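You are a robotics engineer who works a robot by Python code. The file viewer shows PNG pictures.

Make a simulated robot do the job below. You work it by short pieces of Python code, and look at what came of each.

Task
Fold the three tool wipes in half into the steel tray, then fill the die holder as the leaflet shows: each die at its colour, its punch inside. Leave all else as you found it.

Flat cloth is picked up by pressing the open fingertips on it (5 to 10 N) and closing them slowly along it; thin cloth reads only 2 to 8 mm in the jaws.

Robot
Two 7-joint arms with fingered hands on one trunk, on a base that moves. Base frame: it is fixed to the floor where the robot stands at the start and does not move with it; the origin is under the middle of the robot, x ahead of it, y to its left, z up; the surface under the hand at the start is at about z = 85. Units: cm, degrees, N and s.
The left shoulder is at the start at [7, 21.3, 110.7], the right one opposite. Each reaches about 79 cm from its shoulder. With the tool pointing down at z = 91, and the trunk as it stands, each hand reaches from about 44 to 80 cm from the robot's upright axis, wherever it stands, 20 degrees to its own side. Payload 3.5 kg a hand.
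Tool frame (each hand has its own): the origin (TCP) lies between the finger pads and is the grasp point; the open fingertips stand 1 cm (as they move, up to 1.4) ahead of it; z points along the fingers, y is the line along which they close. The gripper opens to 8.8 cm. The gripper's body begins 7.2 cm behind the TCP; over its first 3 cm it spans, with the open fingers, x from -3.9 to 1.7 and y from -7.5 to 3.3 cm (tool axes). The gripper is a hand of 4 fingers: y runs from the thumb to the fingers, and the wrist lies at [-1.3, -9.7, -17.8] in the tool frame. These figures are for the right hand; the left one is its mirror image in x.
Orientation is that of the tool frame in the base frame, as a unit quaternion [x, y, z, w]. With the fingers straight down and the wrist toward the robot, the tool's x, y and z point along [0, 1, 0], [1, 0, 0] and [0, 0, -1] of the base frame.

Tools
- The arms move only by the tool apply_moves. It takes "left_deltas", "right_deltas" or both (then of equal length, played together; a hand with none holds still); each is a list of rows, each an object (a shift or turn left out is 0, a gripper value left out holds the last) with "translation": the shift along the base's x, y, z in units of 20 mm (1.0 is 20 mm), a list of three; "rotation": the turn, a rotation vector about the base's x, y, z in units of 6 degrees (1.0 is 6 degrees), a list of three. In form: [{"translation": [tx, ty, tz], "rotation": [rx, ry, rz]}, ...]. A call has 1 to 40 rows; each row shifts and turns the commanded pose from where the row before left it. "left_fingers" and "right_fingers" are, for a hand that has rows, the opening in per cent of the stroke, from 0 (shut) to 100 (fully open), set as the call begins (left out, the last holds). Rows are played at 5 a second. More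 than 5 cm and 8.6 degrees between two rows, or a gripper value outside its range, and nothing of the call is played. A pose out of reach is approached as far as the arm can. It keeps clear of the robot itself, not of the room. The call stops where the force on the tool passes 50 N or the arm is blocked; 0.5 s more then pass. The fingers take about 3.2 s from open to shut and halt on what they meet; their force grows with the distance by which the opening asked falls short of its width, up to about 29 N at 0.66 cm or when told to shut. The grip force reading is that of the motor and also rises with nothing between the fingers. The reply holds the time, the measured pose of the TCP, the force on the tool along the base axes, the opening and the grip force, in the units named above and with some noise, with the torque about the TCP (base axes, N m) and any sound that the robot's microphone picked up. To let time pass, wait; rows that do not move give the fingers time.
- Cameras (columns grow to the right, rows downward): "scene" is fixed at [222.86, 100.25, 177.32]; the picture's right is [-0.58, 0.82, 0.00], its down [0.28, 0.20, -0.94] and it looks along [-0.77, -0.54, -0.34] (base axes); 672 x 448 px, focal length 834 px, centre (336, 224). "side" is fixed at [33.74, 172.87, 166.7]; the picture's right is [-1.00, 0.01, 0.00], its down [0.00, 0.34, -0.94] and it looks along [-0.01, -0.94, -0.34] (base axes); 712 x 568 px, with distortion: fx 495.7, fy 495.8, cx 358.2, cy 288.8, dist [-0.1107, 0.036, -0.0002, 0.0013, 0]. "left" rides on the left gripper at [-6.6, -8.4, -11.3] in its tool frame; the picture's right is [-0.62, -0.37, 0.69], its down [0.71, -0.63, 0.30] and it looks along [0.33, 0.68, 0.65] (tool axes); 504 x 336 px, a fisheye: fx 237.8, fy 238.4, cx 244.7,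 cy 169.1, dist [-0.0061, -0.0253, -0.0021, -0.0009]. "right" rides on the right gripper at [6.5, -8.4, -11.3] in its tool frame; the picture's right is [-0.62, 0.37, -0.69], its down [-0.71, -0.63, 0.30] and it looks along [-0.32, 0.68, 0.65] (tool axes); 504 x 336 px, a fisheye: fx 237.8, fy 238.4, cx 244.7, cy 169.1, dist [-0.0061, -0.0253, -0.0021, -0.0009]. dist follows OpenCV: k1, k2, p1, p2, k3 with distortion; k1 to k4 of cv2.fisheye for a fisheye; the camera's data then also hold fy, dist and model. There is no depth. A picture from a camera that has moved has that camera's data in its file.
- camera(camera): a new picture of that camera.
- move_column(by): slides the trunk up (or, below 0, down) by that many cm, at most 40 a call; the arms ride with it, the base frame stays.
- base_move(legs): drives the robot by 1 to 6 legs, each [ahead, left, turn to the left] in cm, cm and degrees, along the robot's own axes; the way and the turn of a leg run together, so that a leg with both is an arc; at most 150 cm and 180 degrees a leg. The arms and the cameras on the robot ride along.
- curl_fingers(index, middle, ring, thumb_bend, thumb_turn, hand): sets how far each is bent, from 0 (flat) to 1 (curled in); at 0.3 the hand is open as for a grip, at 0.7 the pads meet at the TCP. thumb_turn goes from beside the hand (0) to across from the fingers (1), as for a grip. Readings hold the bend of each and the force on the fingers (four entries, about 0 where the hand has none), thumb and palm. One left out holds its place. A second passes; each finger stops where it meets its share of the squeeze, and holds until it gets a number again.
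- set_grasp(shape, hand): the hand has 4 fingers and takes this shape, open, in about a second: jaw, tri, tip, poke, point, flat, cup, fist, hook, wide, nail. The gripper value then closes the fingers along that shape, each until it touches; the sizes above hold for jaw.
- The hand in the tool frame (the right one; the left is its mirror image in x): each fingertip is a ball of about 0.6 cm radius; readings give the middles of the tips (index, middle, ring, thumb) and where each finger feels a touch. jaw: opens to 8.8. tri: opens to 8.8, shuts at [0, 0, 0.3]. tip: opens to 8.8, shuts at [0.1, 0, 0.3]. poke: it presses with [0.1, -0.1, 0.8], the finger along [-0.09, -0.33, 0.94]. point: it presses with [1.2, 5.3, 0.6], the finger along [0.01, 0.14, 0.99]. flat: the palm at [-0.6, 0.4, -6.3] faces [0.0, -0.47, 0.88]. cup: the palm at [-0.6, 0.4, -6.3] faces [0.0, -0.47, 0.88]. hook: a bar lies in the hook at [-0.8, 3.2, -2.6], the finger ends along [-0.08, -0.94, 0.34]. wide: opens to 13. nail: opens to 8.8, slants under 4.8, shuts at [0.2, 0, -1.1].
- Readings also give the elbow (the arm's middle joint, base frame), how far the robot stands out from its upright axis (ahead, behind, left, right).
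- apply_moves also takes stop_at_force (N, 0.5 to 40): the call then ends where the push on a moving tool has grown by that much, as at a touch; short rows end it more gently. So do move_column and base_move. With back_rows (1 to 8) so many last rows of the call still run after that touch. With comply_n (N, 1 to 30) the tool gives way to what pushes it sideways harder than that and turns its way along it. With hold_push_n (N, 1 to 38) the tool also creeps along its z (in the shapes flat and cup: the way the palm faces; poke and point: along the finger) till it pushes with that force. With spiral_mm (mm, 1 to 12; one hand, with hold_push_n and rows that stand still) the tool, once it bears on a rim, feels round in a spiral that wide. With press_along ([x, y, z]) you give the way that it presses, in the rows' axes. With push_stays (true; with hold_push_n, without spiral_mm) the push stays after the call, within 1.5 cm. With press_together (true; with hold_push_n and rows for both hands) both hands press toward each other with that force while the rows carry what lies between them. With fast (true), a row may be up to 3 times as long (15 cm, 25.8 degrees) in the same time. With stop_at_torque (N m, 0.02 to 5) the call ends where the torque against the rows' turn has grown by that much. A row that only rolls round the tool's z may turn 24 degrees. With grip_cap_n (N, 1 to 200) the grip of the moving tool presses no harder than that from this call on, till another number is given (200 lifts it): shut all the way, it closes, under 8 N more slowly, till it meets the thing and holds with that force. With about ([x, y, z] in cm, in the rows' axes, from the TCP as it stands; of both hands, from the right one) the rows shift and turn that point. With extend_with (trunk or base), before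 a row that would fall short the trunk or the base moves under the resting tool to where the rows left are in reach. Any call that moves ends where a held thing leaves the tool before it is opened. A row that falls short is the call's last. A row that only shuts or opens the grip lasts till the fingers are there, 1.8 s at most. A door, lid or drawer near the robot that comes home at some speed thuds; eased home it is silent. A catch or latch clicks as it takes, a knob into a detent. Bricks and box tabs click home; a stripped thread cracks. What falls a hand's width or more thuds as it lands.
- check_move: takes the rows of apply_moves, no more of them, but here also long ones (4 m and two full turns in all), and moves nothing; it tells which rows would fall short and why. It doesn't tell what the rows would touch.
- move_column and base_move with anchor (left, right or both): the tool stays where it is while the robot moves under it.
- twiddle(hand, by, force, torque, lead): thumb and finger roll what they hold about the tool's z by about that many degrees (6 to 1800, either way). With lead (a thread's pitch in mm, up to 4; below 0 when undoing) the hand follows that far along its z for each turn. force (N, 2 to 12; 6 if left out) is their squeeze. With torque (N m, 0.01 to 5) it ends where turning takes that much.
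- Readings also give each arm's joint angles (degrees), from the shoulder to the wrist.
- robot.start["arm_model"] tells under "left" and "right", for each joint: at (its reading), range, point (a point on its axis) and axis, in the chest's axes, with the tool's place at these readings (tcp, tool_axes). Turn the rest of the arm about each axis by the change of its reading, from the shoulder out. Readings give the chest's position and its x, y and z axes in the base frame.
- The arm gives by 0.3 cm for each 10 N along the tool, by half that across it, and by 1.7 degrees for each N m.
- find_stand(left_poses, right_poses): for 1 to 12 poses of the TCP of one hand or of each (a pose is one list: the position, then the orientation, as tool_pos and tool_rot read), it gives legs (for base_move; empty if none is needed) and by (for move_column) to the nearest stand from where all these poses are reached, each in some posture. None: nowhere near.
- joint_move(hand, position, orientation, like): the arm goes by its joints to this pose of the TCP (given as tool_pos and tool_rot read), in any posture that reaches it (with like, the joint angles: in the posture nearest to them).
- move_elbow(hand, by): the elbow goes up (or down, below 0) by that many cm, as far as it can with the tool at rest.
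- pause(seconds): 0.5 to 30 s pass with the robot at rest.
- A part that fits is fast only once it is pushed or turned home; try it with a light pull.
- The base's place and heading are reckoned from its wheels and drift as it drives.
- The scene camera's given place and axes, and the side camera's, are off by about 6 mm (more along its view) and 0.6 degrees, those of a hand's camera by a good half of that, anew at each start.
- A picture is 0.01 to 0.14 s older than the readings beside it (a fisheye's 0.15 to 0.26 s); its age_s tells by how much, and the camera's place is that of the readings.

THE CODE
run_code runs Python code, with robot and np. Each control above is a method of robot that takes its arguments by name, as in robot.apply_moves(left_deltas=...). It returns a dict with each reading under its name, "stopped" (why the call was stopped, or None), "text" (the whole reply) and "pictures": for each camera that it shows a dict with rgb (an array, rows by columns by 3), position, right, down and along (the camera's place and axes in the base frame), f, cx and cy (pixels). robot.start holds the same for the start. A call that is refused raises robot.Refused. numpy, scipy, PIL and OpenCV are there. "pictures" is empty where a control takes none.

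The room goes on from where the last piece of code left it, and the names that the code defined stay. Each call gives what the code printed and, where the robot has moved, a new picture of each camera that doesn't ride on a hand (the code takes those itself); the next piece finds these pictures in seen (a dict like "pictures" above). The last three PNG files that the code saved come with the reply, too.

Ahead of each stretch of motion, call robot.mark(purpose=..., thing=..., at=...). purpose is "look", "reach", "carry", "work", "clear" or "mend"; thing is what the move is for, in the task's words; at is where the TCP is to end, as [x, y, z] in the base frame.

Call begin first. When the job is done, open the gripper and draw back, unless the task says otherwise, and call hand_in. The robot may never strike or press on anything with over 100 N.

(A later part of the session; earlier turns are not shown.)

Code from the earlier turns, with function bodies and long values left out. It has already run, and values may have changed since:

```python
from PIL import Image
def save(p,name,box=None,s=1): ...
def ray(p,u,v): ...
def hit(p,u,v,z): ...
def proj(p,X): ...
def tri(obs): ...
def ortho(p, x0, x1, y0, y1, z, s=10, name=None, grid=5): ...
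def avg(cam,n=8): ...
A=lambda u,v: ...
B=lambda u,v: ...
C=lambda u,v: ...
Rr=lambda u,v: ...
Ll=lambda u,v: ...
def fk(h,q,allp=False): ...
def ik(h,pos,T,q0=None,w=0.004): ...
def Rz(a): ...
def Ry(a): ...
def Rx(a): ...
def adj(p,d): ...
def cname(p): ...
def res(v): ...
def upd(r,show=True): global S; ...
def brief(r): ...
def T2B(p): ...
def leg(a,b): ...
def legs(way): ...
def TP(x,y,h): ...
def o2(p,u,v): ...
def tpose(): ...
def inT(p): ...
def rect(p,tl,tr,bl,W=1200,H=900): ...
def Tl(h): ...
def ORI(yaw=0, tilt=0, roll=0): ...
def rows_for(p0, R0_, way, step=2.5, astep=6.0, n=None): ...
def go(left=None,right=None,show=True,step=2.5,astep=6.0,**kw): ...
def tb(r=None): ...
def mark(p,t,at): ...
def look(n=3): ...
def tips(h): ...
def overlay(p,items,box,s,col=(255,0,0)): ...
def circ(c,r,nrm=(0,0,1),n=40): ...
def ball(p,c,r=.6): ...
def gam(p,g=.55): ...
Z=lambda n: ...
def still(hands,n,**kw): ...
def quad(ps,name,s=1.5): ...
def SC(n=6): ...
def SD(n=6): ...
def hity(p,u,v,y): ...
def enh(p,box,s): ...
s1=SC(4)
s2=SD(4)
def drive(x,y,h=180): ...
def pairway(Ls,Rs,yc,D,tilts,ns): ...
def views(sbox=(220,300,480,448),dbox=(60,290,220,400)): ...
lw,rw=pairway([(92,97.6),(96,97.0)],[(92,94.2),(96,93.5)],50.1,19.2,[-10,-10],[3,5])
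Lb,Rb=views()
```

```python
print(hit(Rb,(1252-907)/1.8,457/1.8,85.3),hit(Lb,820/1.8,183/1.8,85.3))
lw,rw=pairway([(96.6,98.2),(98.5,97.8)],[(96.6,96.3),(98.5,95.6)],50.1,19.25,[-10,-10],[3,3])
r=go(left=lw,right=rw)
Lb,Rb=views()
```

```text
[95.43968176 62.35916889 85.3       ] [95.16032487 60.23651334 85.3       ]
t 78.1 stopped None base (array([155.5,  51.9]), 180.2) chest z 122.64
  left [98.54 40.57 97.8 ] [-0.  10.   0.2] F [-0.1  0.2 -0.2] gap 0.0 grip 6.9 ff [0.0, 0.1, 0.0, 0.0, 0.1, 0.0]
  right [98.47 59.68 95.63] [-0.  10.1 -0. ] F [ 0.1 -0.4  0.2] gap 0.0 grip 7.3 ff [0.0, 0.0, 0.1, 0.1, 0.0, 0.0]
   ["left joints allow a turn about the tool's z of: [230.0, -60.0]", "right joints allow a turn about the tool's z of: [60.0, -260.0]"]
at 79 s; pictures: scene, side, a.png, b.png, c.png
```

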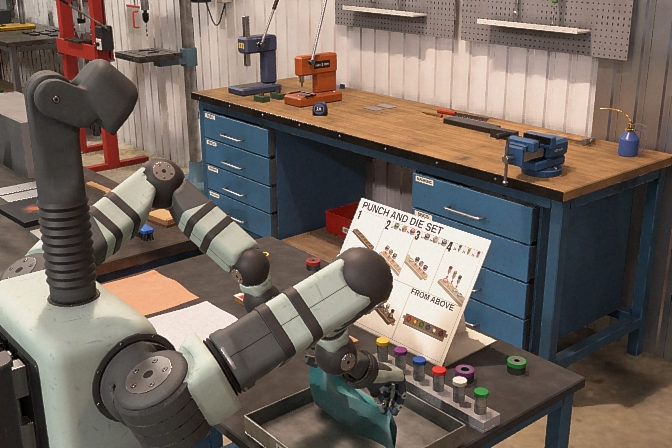

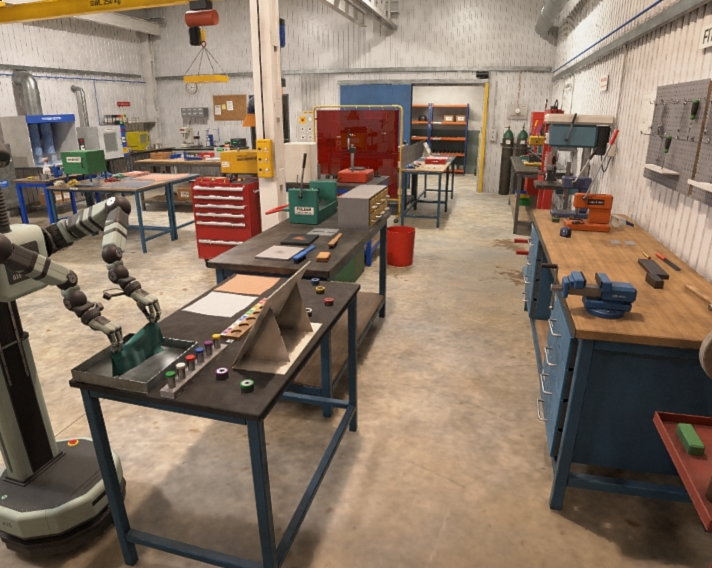

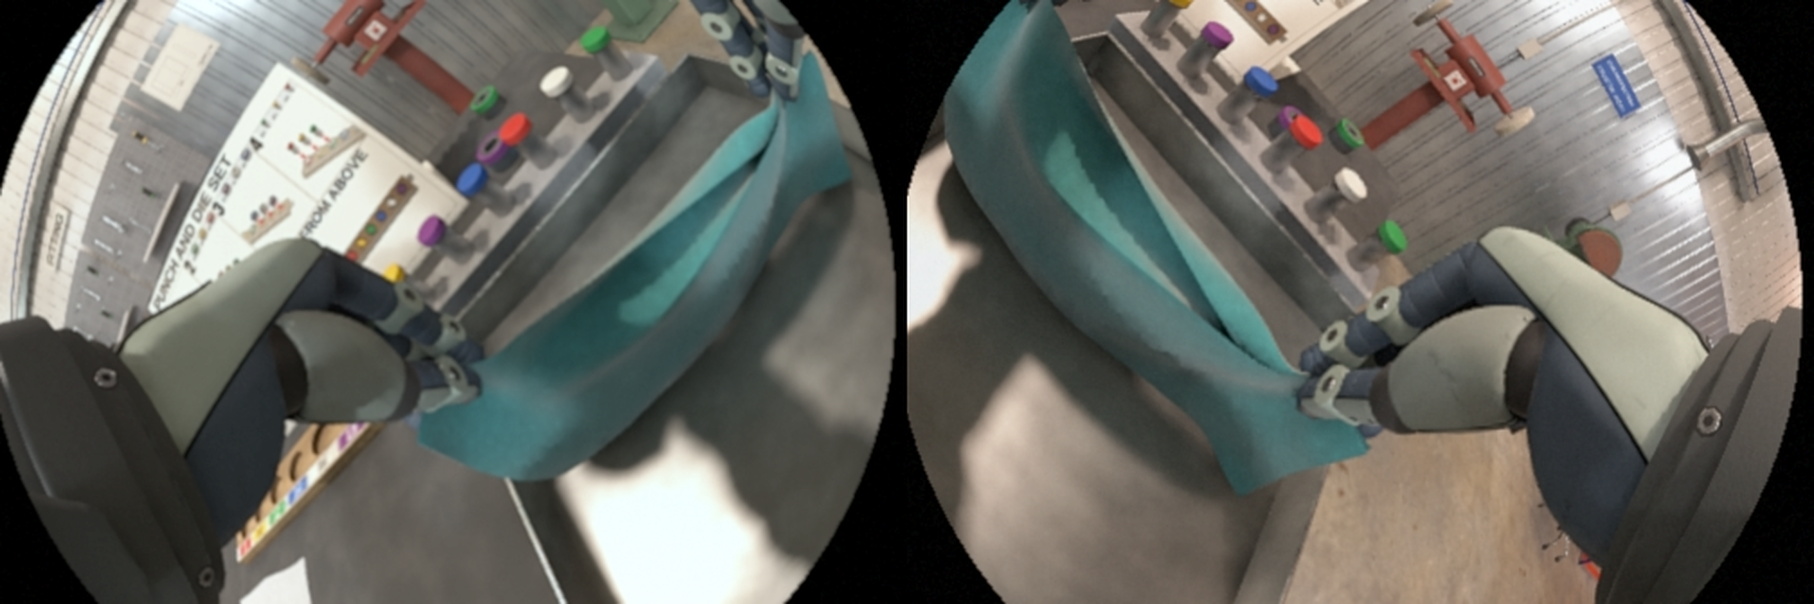

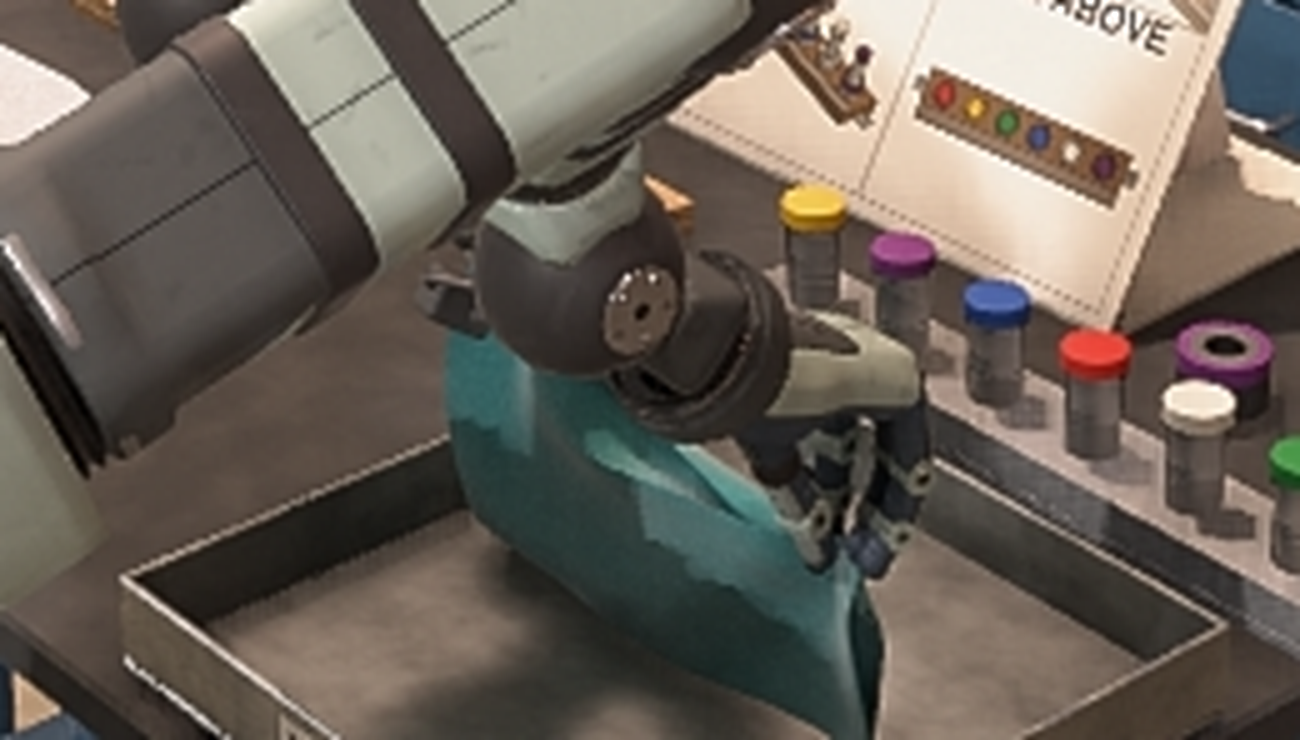

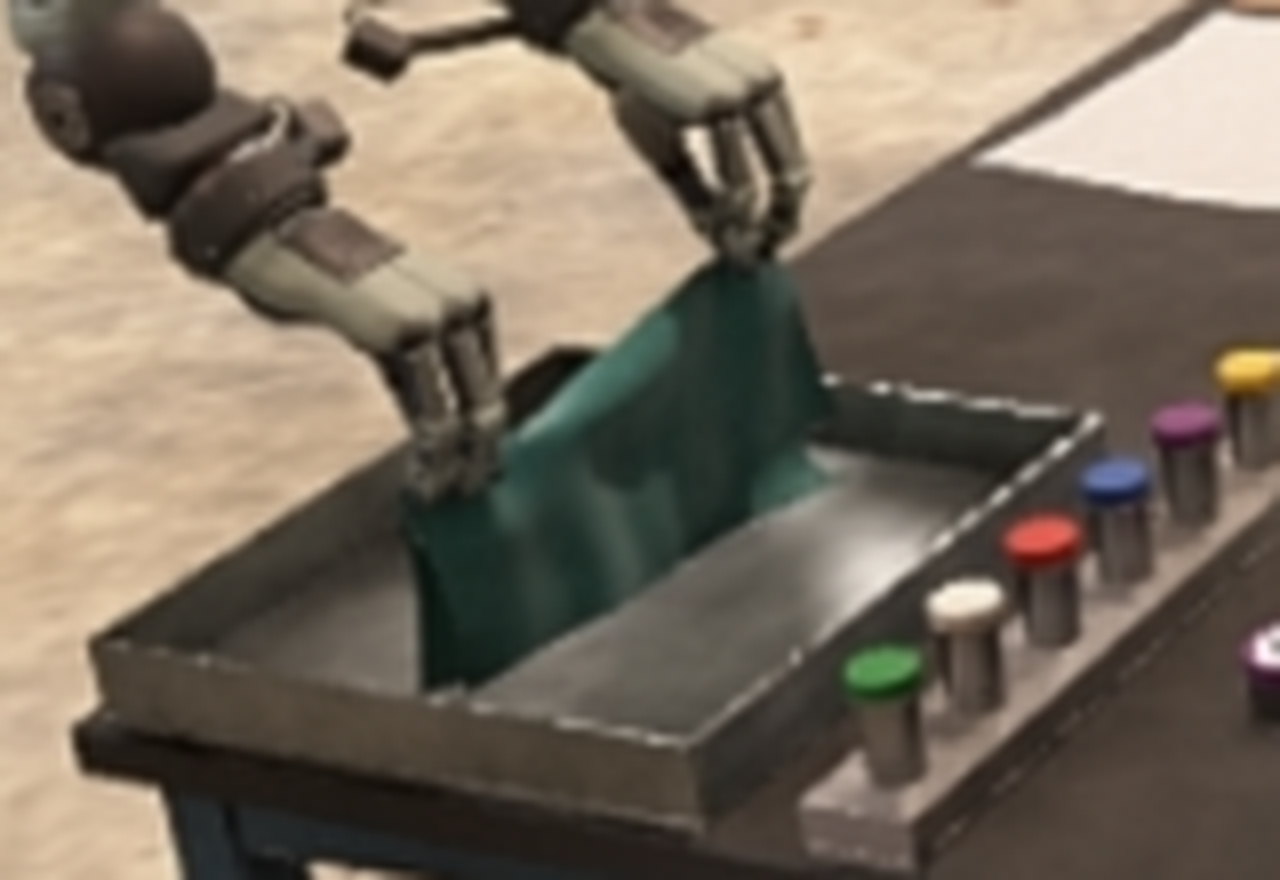

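```python
def shifted(p,d):
    q=dict(p);q['position']=p['position']+np.array(d);return q
print(tri([(shifted(Lb,[.5,1.0,0]),849/1.8,181/1.8),(Rb,(1240-907)/1.8,494/1.8)]))
def pairway(Ls,Rs,yc,D,tilts,ns,yaws=None):
    lw=[];rw=[]
    for i,((xl,zl),(xr,zr),t,n) in enumerate(zip(Ls,Rs,tilts,ns)):
        dy=np.sqrt(D**2-(xl-xr)**2-(zl-zr)**2);yl,yr=yaws[i] if yaws else(0,0)
        lw.append(([xl,yc-dy/2,zl],ORI(yl,t),n));rw.append(([xr,yc+dy/2,zr],ORI(yr,t),n))
    return lw,rw
lw,rw=pairway([(98.8,97.5)],[(98.5,95.1)],50.1,19.25,[-15],[4],[(0,16)])
r=go(left=lw,right=rw)
Lb,Rb=views()
```

```text
(array([97.28683887, 66.17902085, 80.8953269 ]), [0.26, 0.26])
t 80.5 stopped None base (array([155.5,  51.9]), 180.2) chest z 122.69
  left [98.83 40.53 97.45] [-0.1 14.8 -0.4] F [ 0.1  1.1 -0.5] gap 0.0 grip 7.6 ff [0.0, 0.0, 0.0, 0.0, 0.0, 0.1]
  right [98.51 59.63 95.11] [-2.  15.2 15.7] F [ 0.6 -1.1  0.1] gap 0.0 grip 8.0 ff [0.0, 0.0, 0.0, 0.1, 0.1, 0.1]
   ["left joints allow a turn about the tool's z of: [210.0, -110.0]", "right joints allow a turn about the tool's z of: [110.0, -230.0]"]
at 81 s; pictures: scene, side, a.png, b.png, c.png
```

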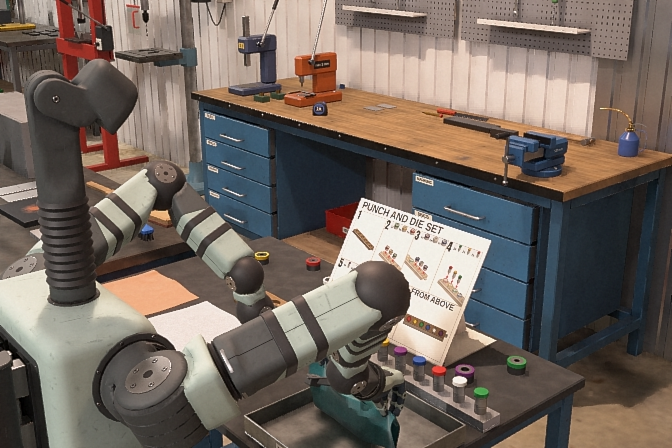

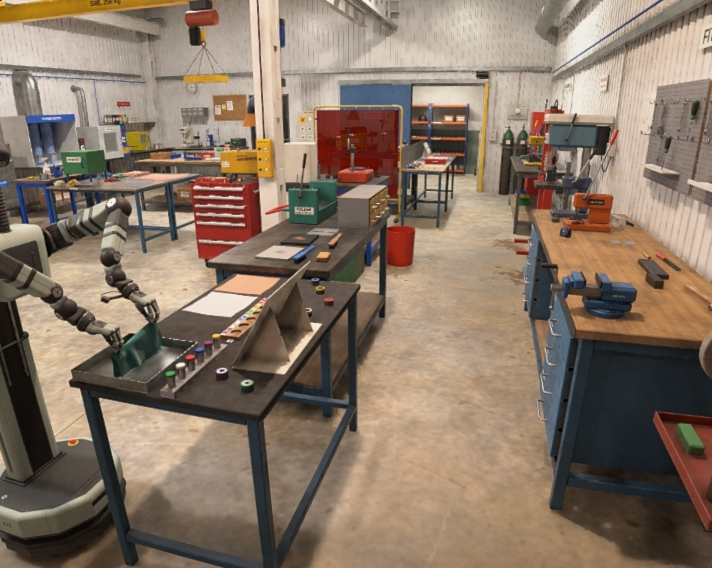

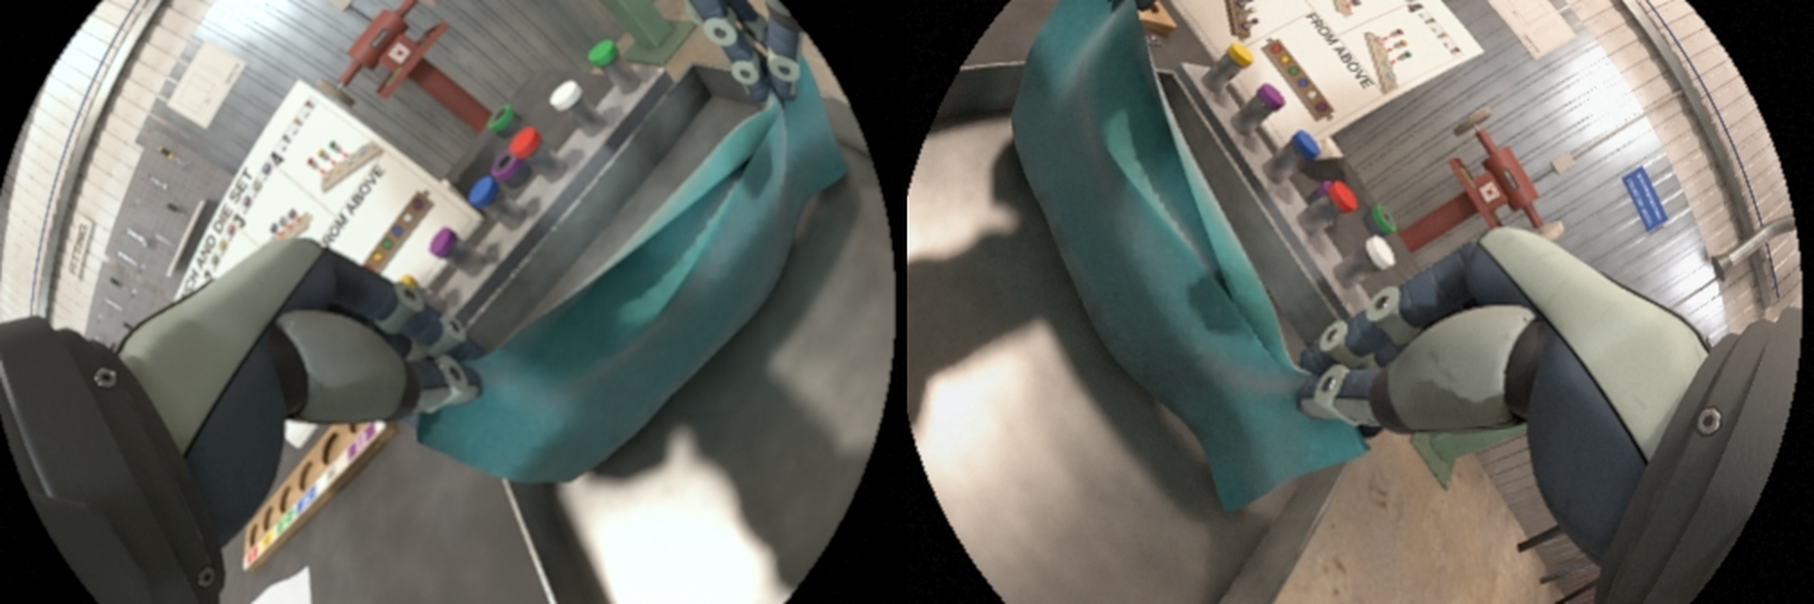

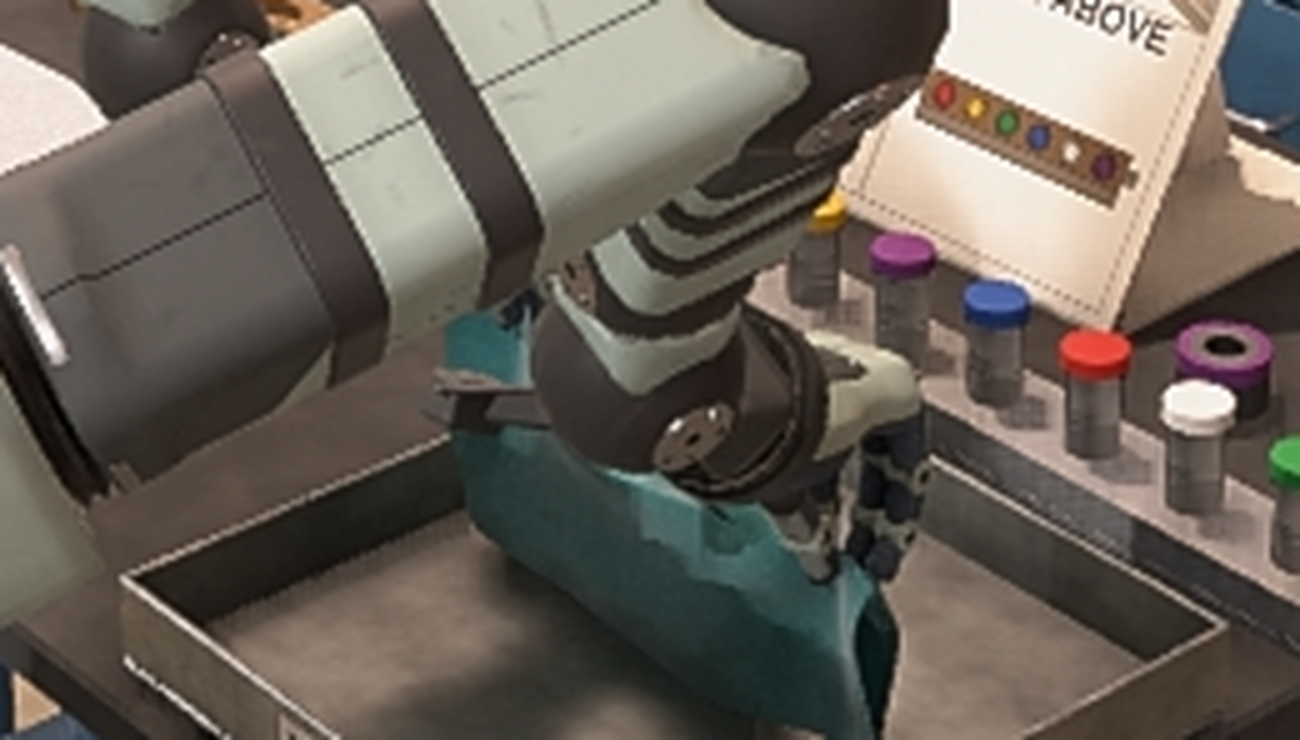

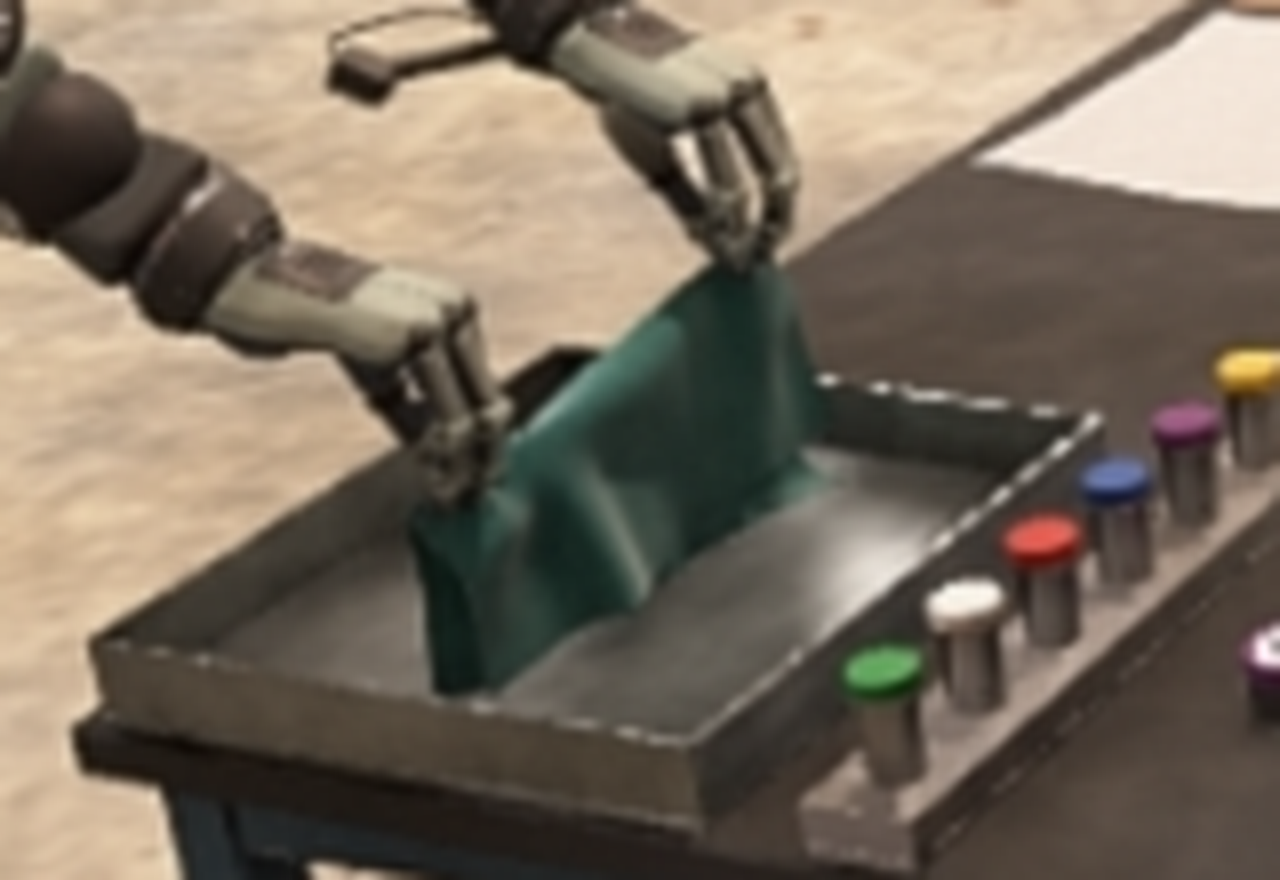

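```python
lw,rw=pairway([(99.8,96.9),(102.8,95.2)],[(99.5,93.9),(102.5,92.6)],50.1,19.2,[-15,-15],[3,6],[(0,16),(0,16)])
r=go(left=lw,right=rw)
Lb,Rb=views()
```

```text
t 82.9 stopped None base (array([155.5,  51.9]), 180.2) chest z 122.69
  left [102.69  40.64  95.26] [ 0.1 15.1  0.2] F [-0.   1.6 -0.3] gap 0.0 grip 7.4 ff [0.0, 0.0, 0.0, 0.0, 0.1, 0.0]
  right [102.45  59.67  92.57] [-2.5 14.9 16.1] F [ 0.  -1.2  0. ] gap 0.0 grip 7.4 ff [0.0, 0.0, 0.0, 0.0, 0.1, 0.1]
   ["left joints allow a turn about the tool's z of: [200.0, -220.0]", "right joints allow a turn about the tool's z of: [100.0, -180.0]"]
at 83 s; pictures: scene, side, a.png, b.png, c.png
```

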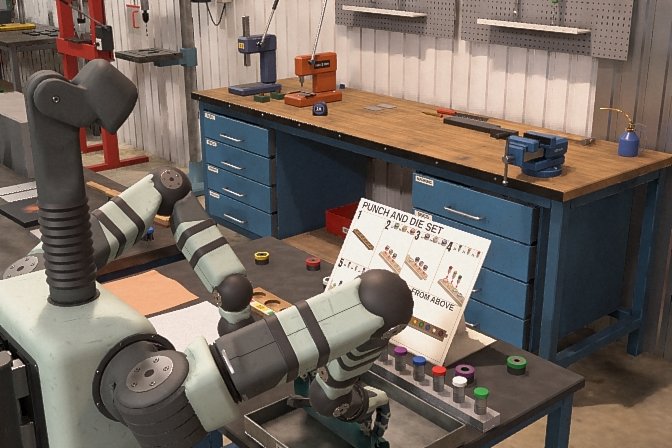

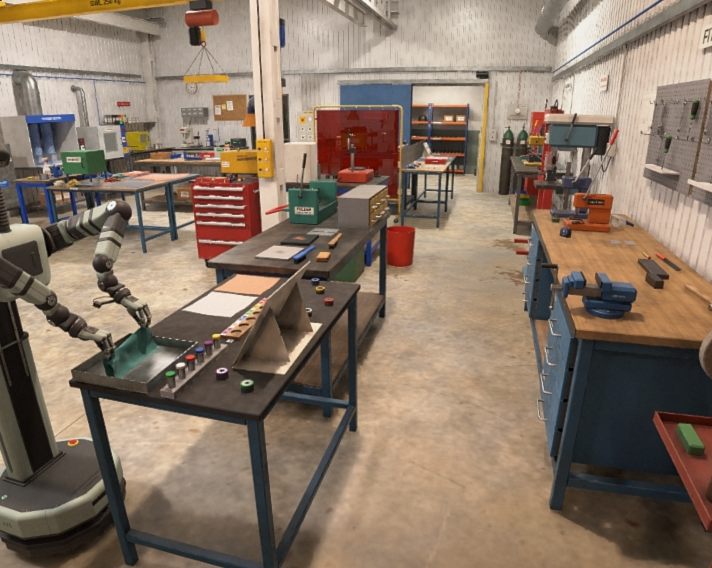

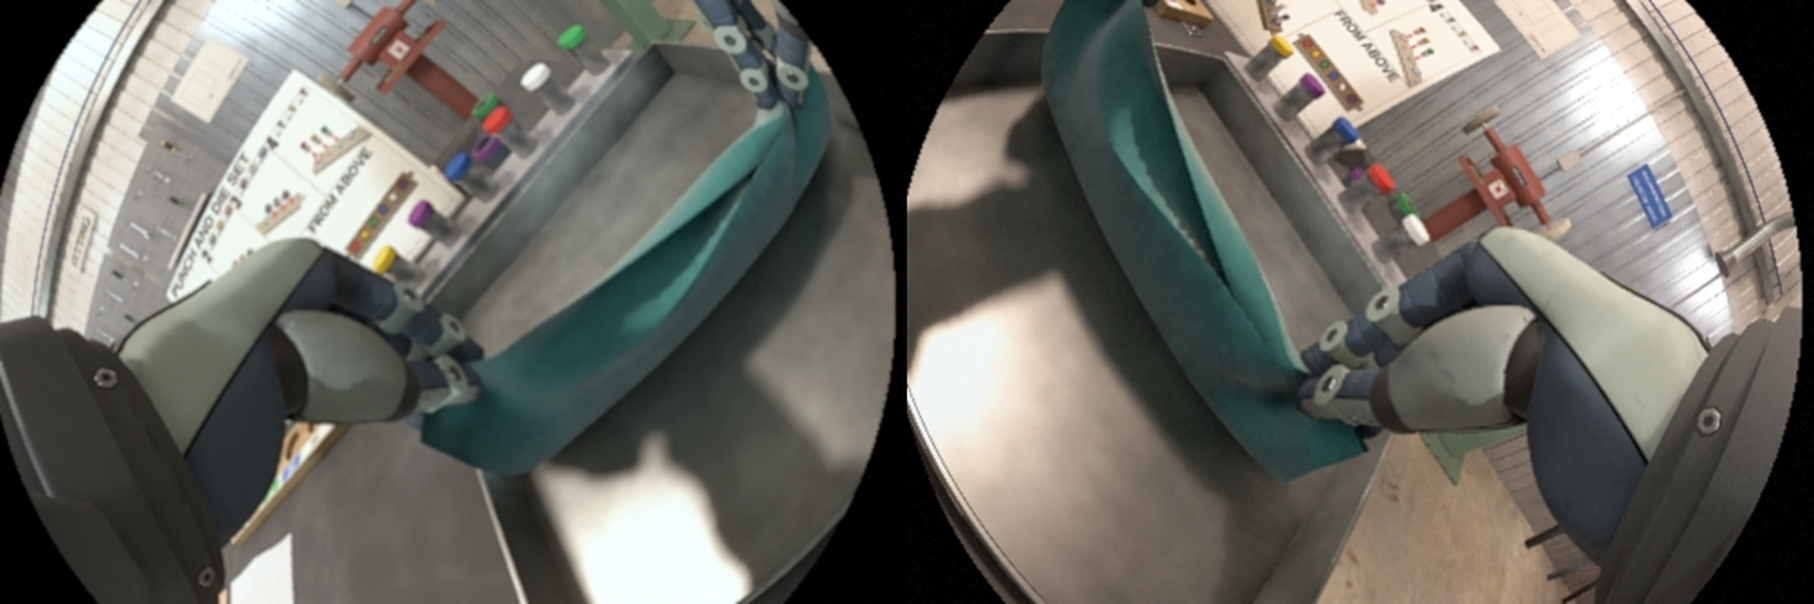

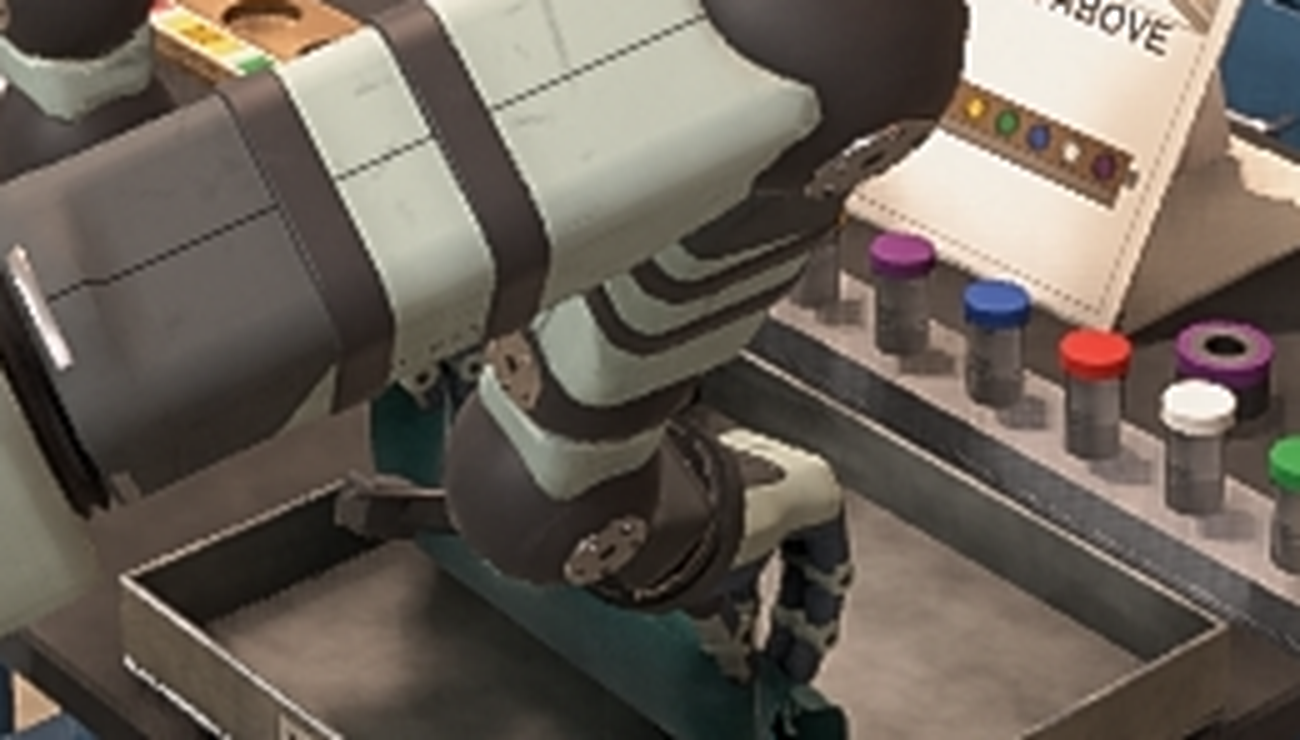

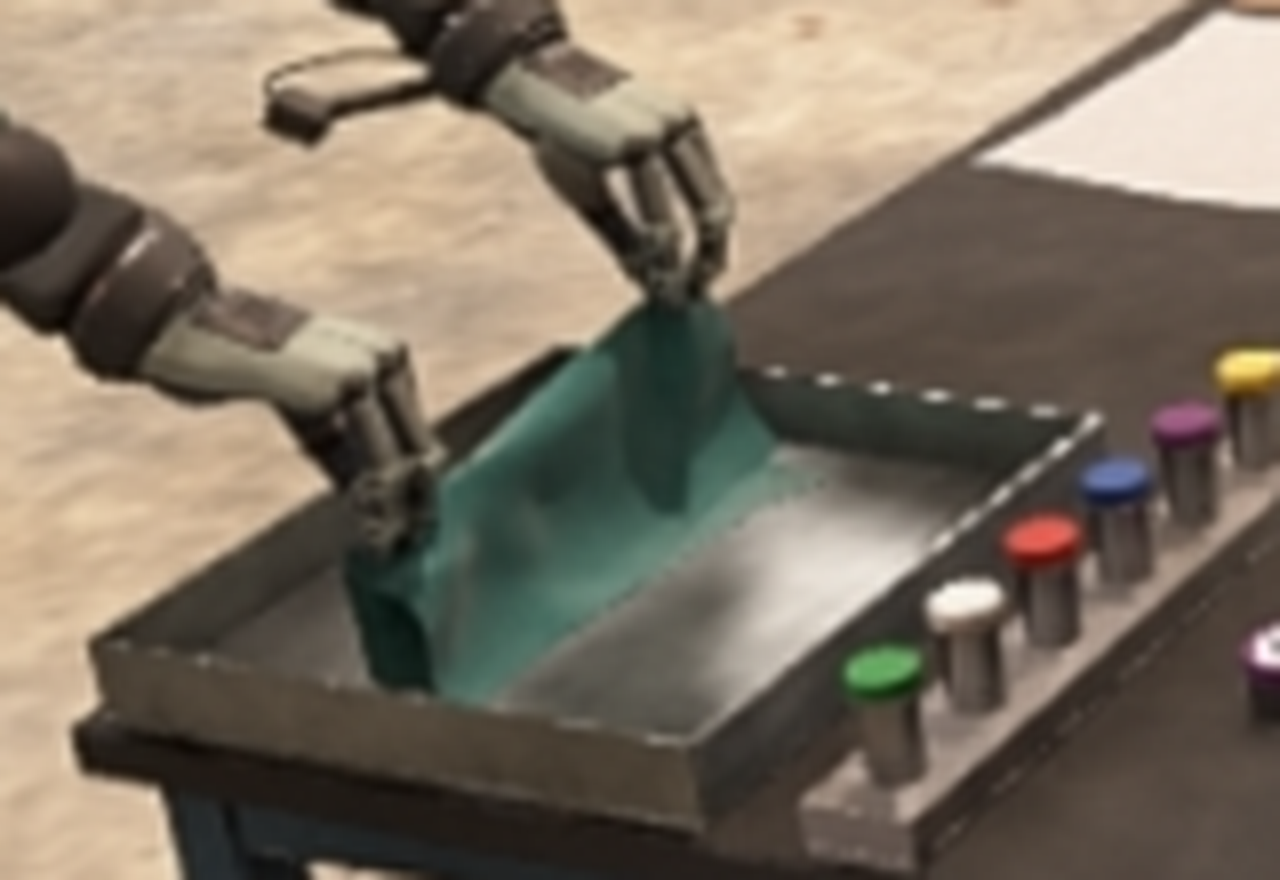

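```python
mark('work','green tool wipe',[109.8,40.7,87.1])
lw,rw=pairway([(106.2,91.6),(109.8,87.1)],[(105.2,90.0),(108.2,87.1)],50.15,19.1,[-13,-8],[5,6],[(0,10),(0,4)])
r=go(left=lw,right=rw)
Lb,Rb=views()
Image.fromarray(np.hstack([ortho(Lb,80,118,31,71,85.5,18),ortho(Rb,80,118,31,71,85.5,18)])).save('b.png')
```

```text
t 85.9 stopped None base (array([155.5,  51.9]), 180.2) chest z 122.71
  left [109.88  40.63  87.13] [-0.2  8.1  0. ] F [-0.1 -0.   1.4] gap 0.0 grip 7.1 ff [0.0, 0.0, 0.1, 0.0, 0.0, 0.0]
  right [108.22  59.64  87.16] [-0.1  7.8  3.8] F [-0.2 -0.1  0.5] gap 0.0 grip 7.4 ff [0.1, 0.1, 0.0, 0.0, 0.1, 0.0]
   ["left joints allow a turn about the tool's z of: [0.0, -50.0]", "right joints allow a turn about the tool's z of: [50.0, -190.0]"]
at 86 s; pictures: scene, side, a.png, c.png, b.png
```

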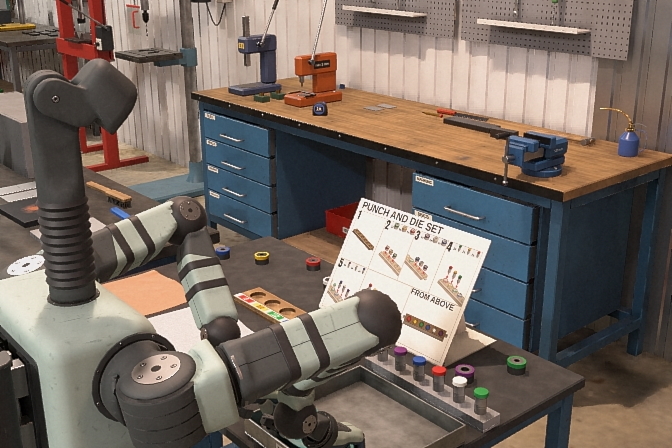

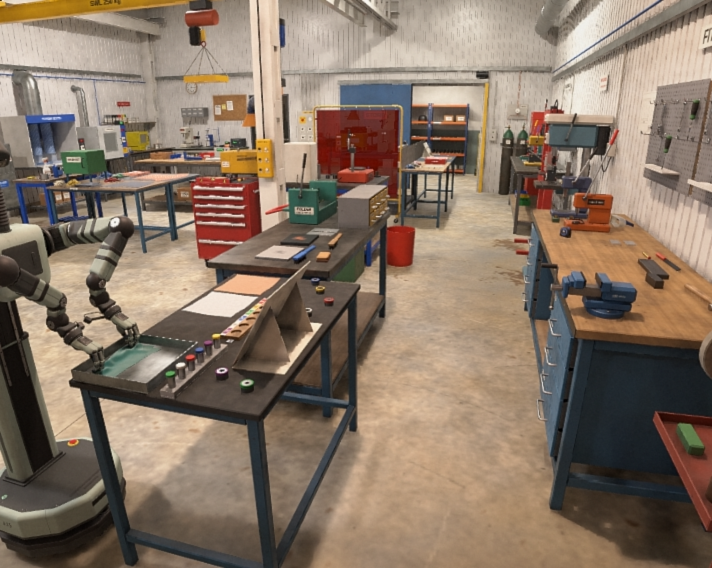

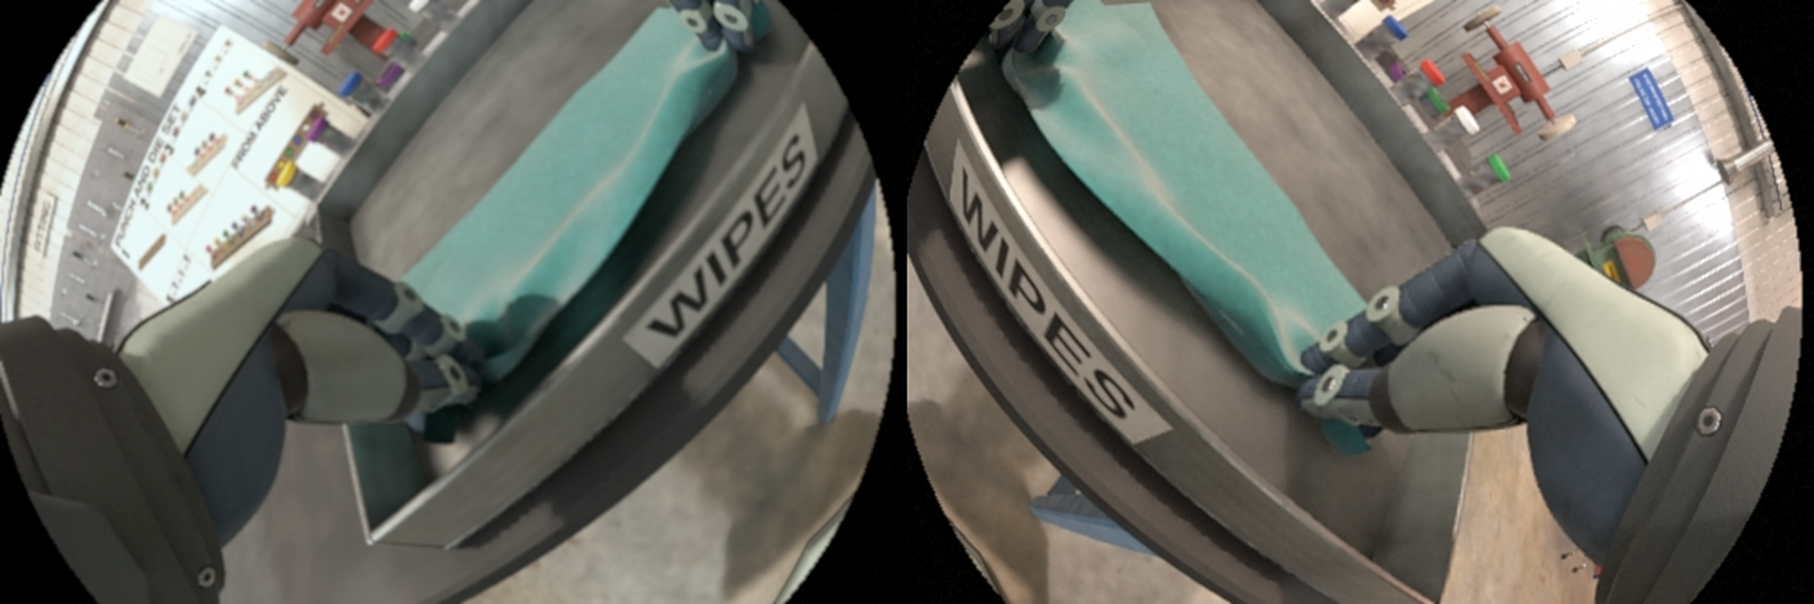

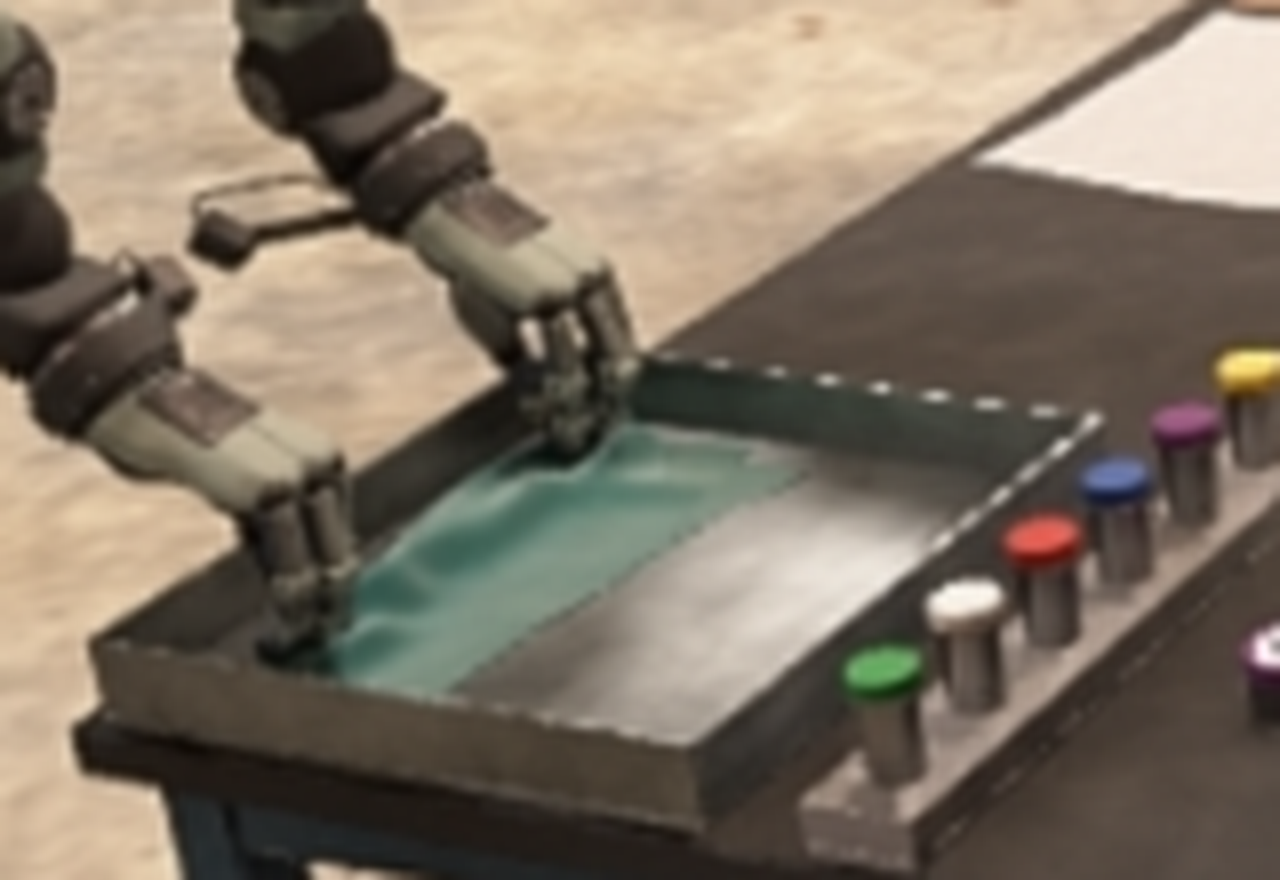

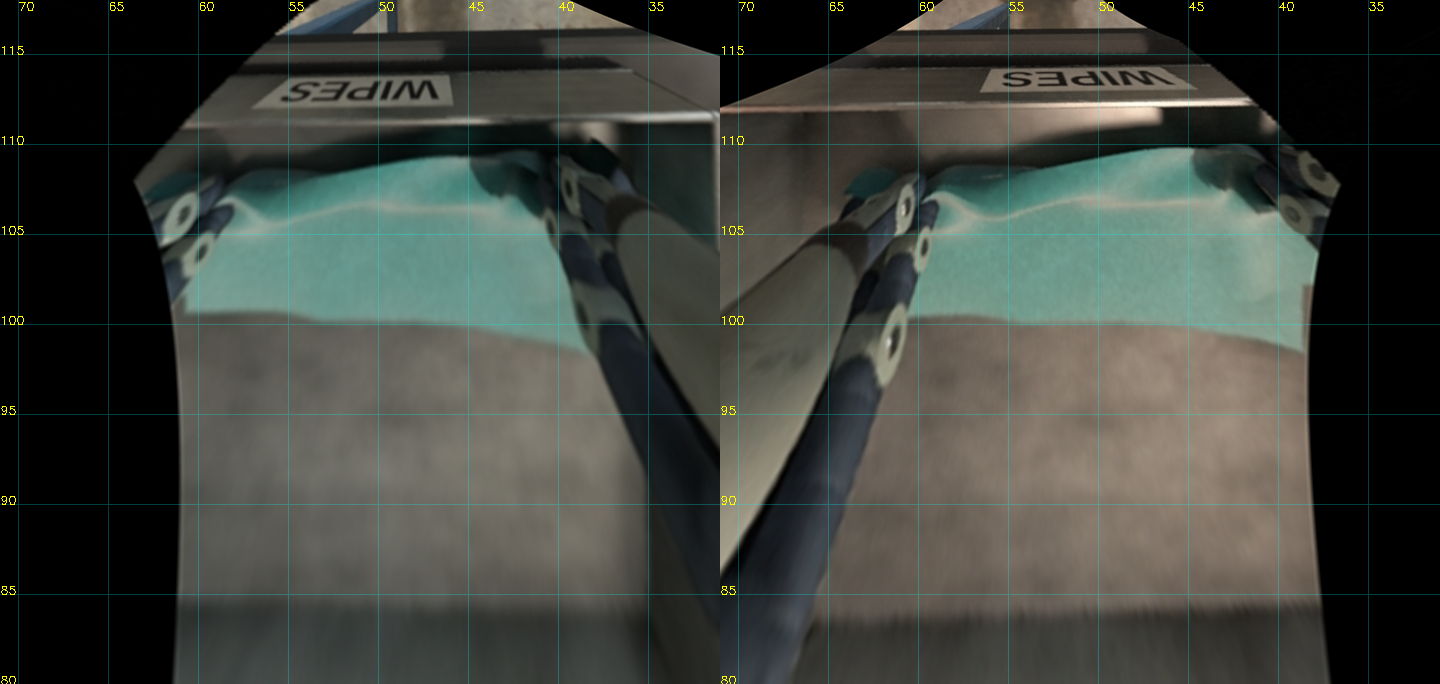

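```python
mark('clear','green tool wipe',[104,40.6,97])
pl,Rl=Tl('left');pr,Rr_=Tl('right')
r=go(left=[(pl+[0,0,.3],Rl,5),(pl+[.3,0,3],Rl,4),([104,40.6,97],ORI(),6)],right=[(pr+[.2,0,.3],Rr_,5),(pr+[1.2,0,3],Rr_,4),([104,59.8,97],ORI(),6)],left_fingers=28,right_fingers=32)
Lb,Rb=views()
Image.fromarray(np.hstack([ortho(Lb,80,118,31,71,85.5,18),ortho(Rb,80,118,31,71,85.5,18)])).save('b.png')
```

```text
t 90.0 stopped None base (array([155.5,  51.9]), 180.2) chest z 122.66
  left [103.97  40.49  97.  ] [ 0.1 -0.1  0. ] F [ 0.2 -0.6  0. ] gap 2.45 grip 0.1 ff [0.0, 0.0, 0.0, 0.0, 0.0, 0.0]
  right [103.98  59.76  96.99] [ 0.  -0.3  0.2] F [-0.   0.1  0. ] gap 2.76 grip 0.2 ff [0.0, 0.1, 0.0, 0.1, 0.0, 0.0]
   ["left joints allow a turn about the tool's z of: [220.0, -70.0]", "right joints allow a turn about the tool's z of: [70.0, -220.0]"]
at 90 s; pictures: scene, side, a.png, c.png, b.png
```

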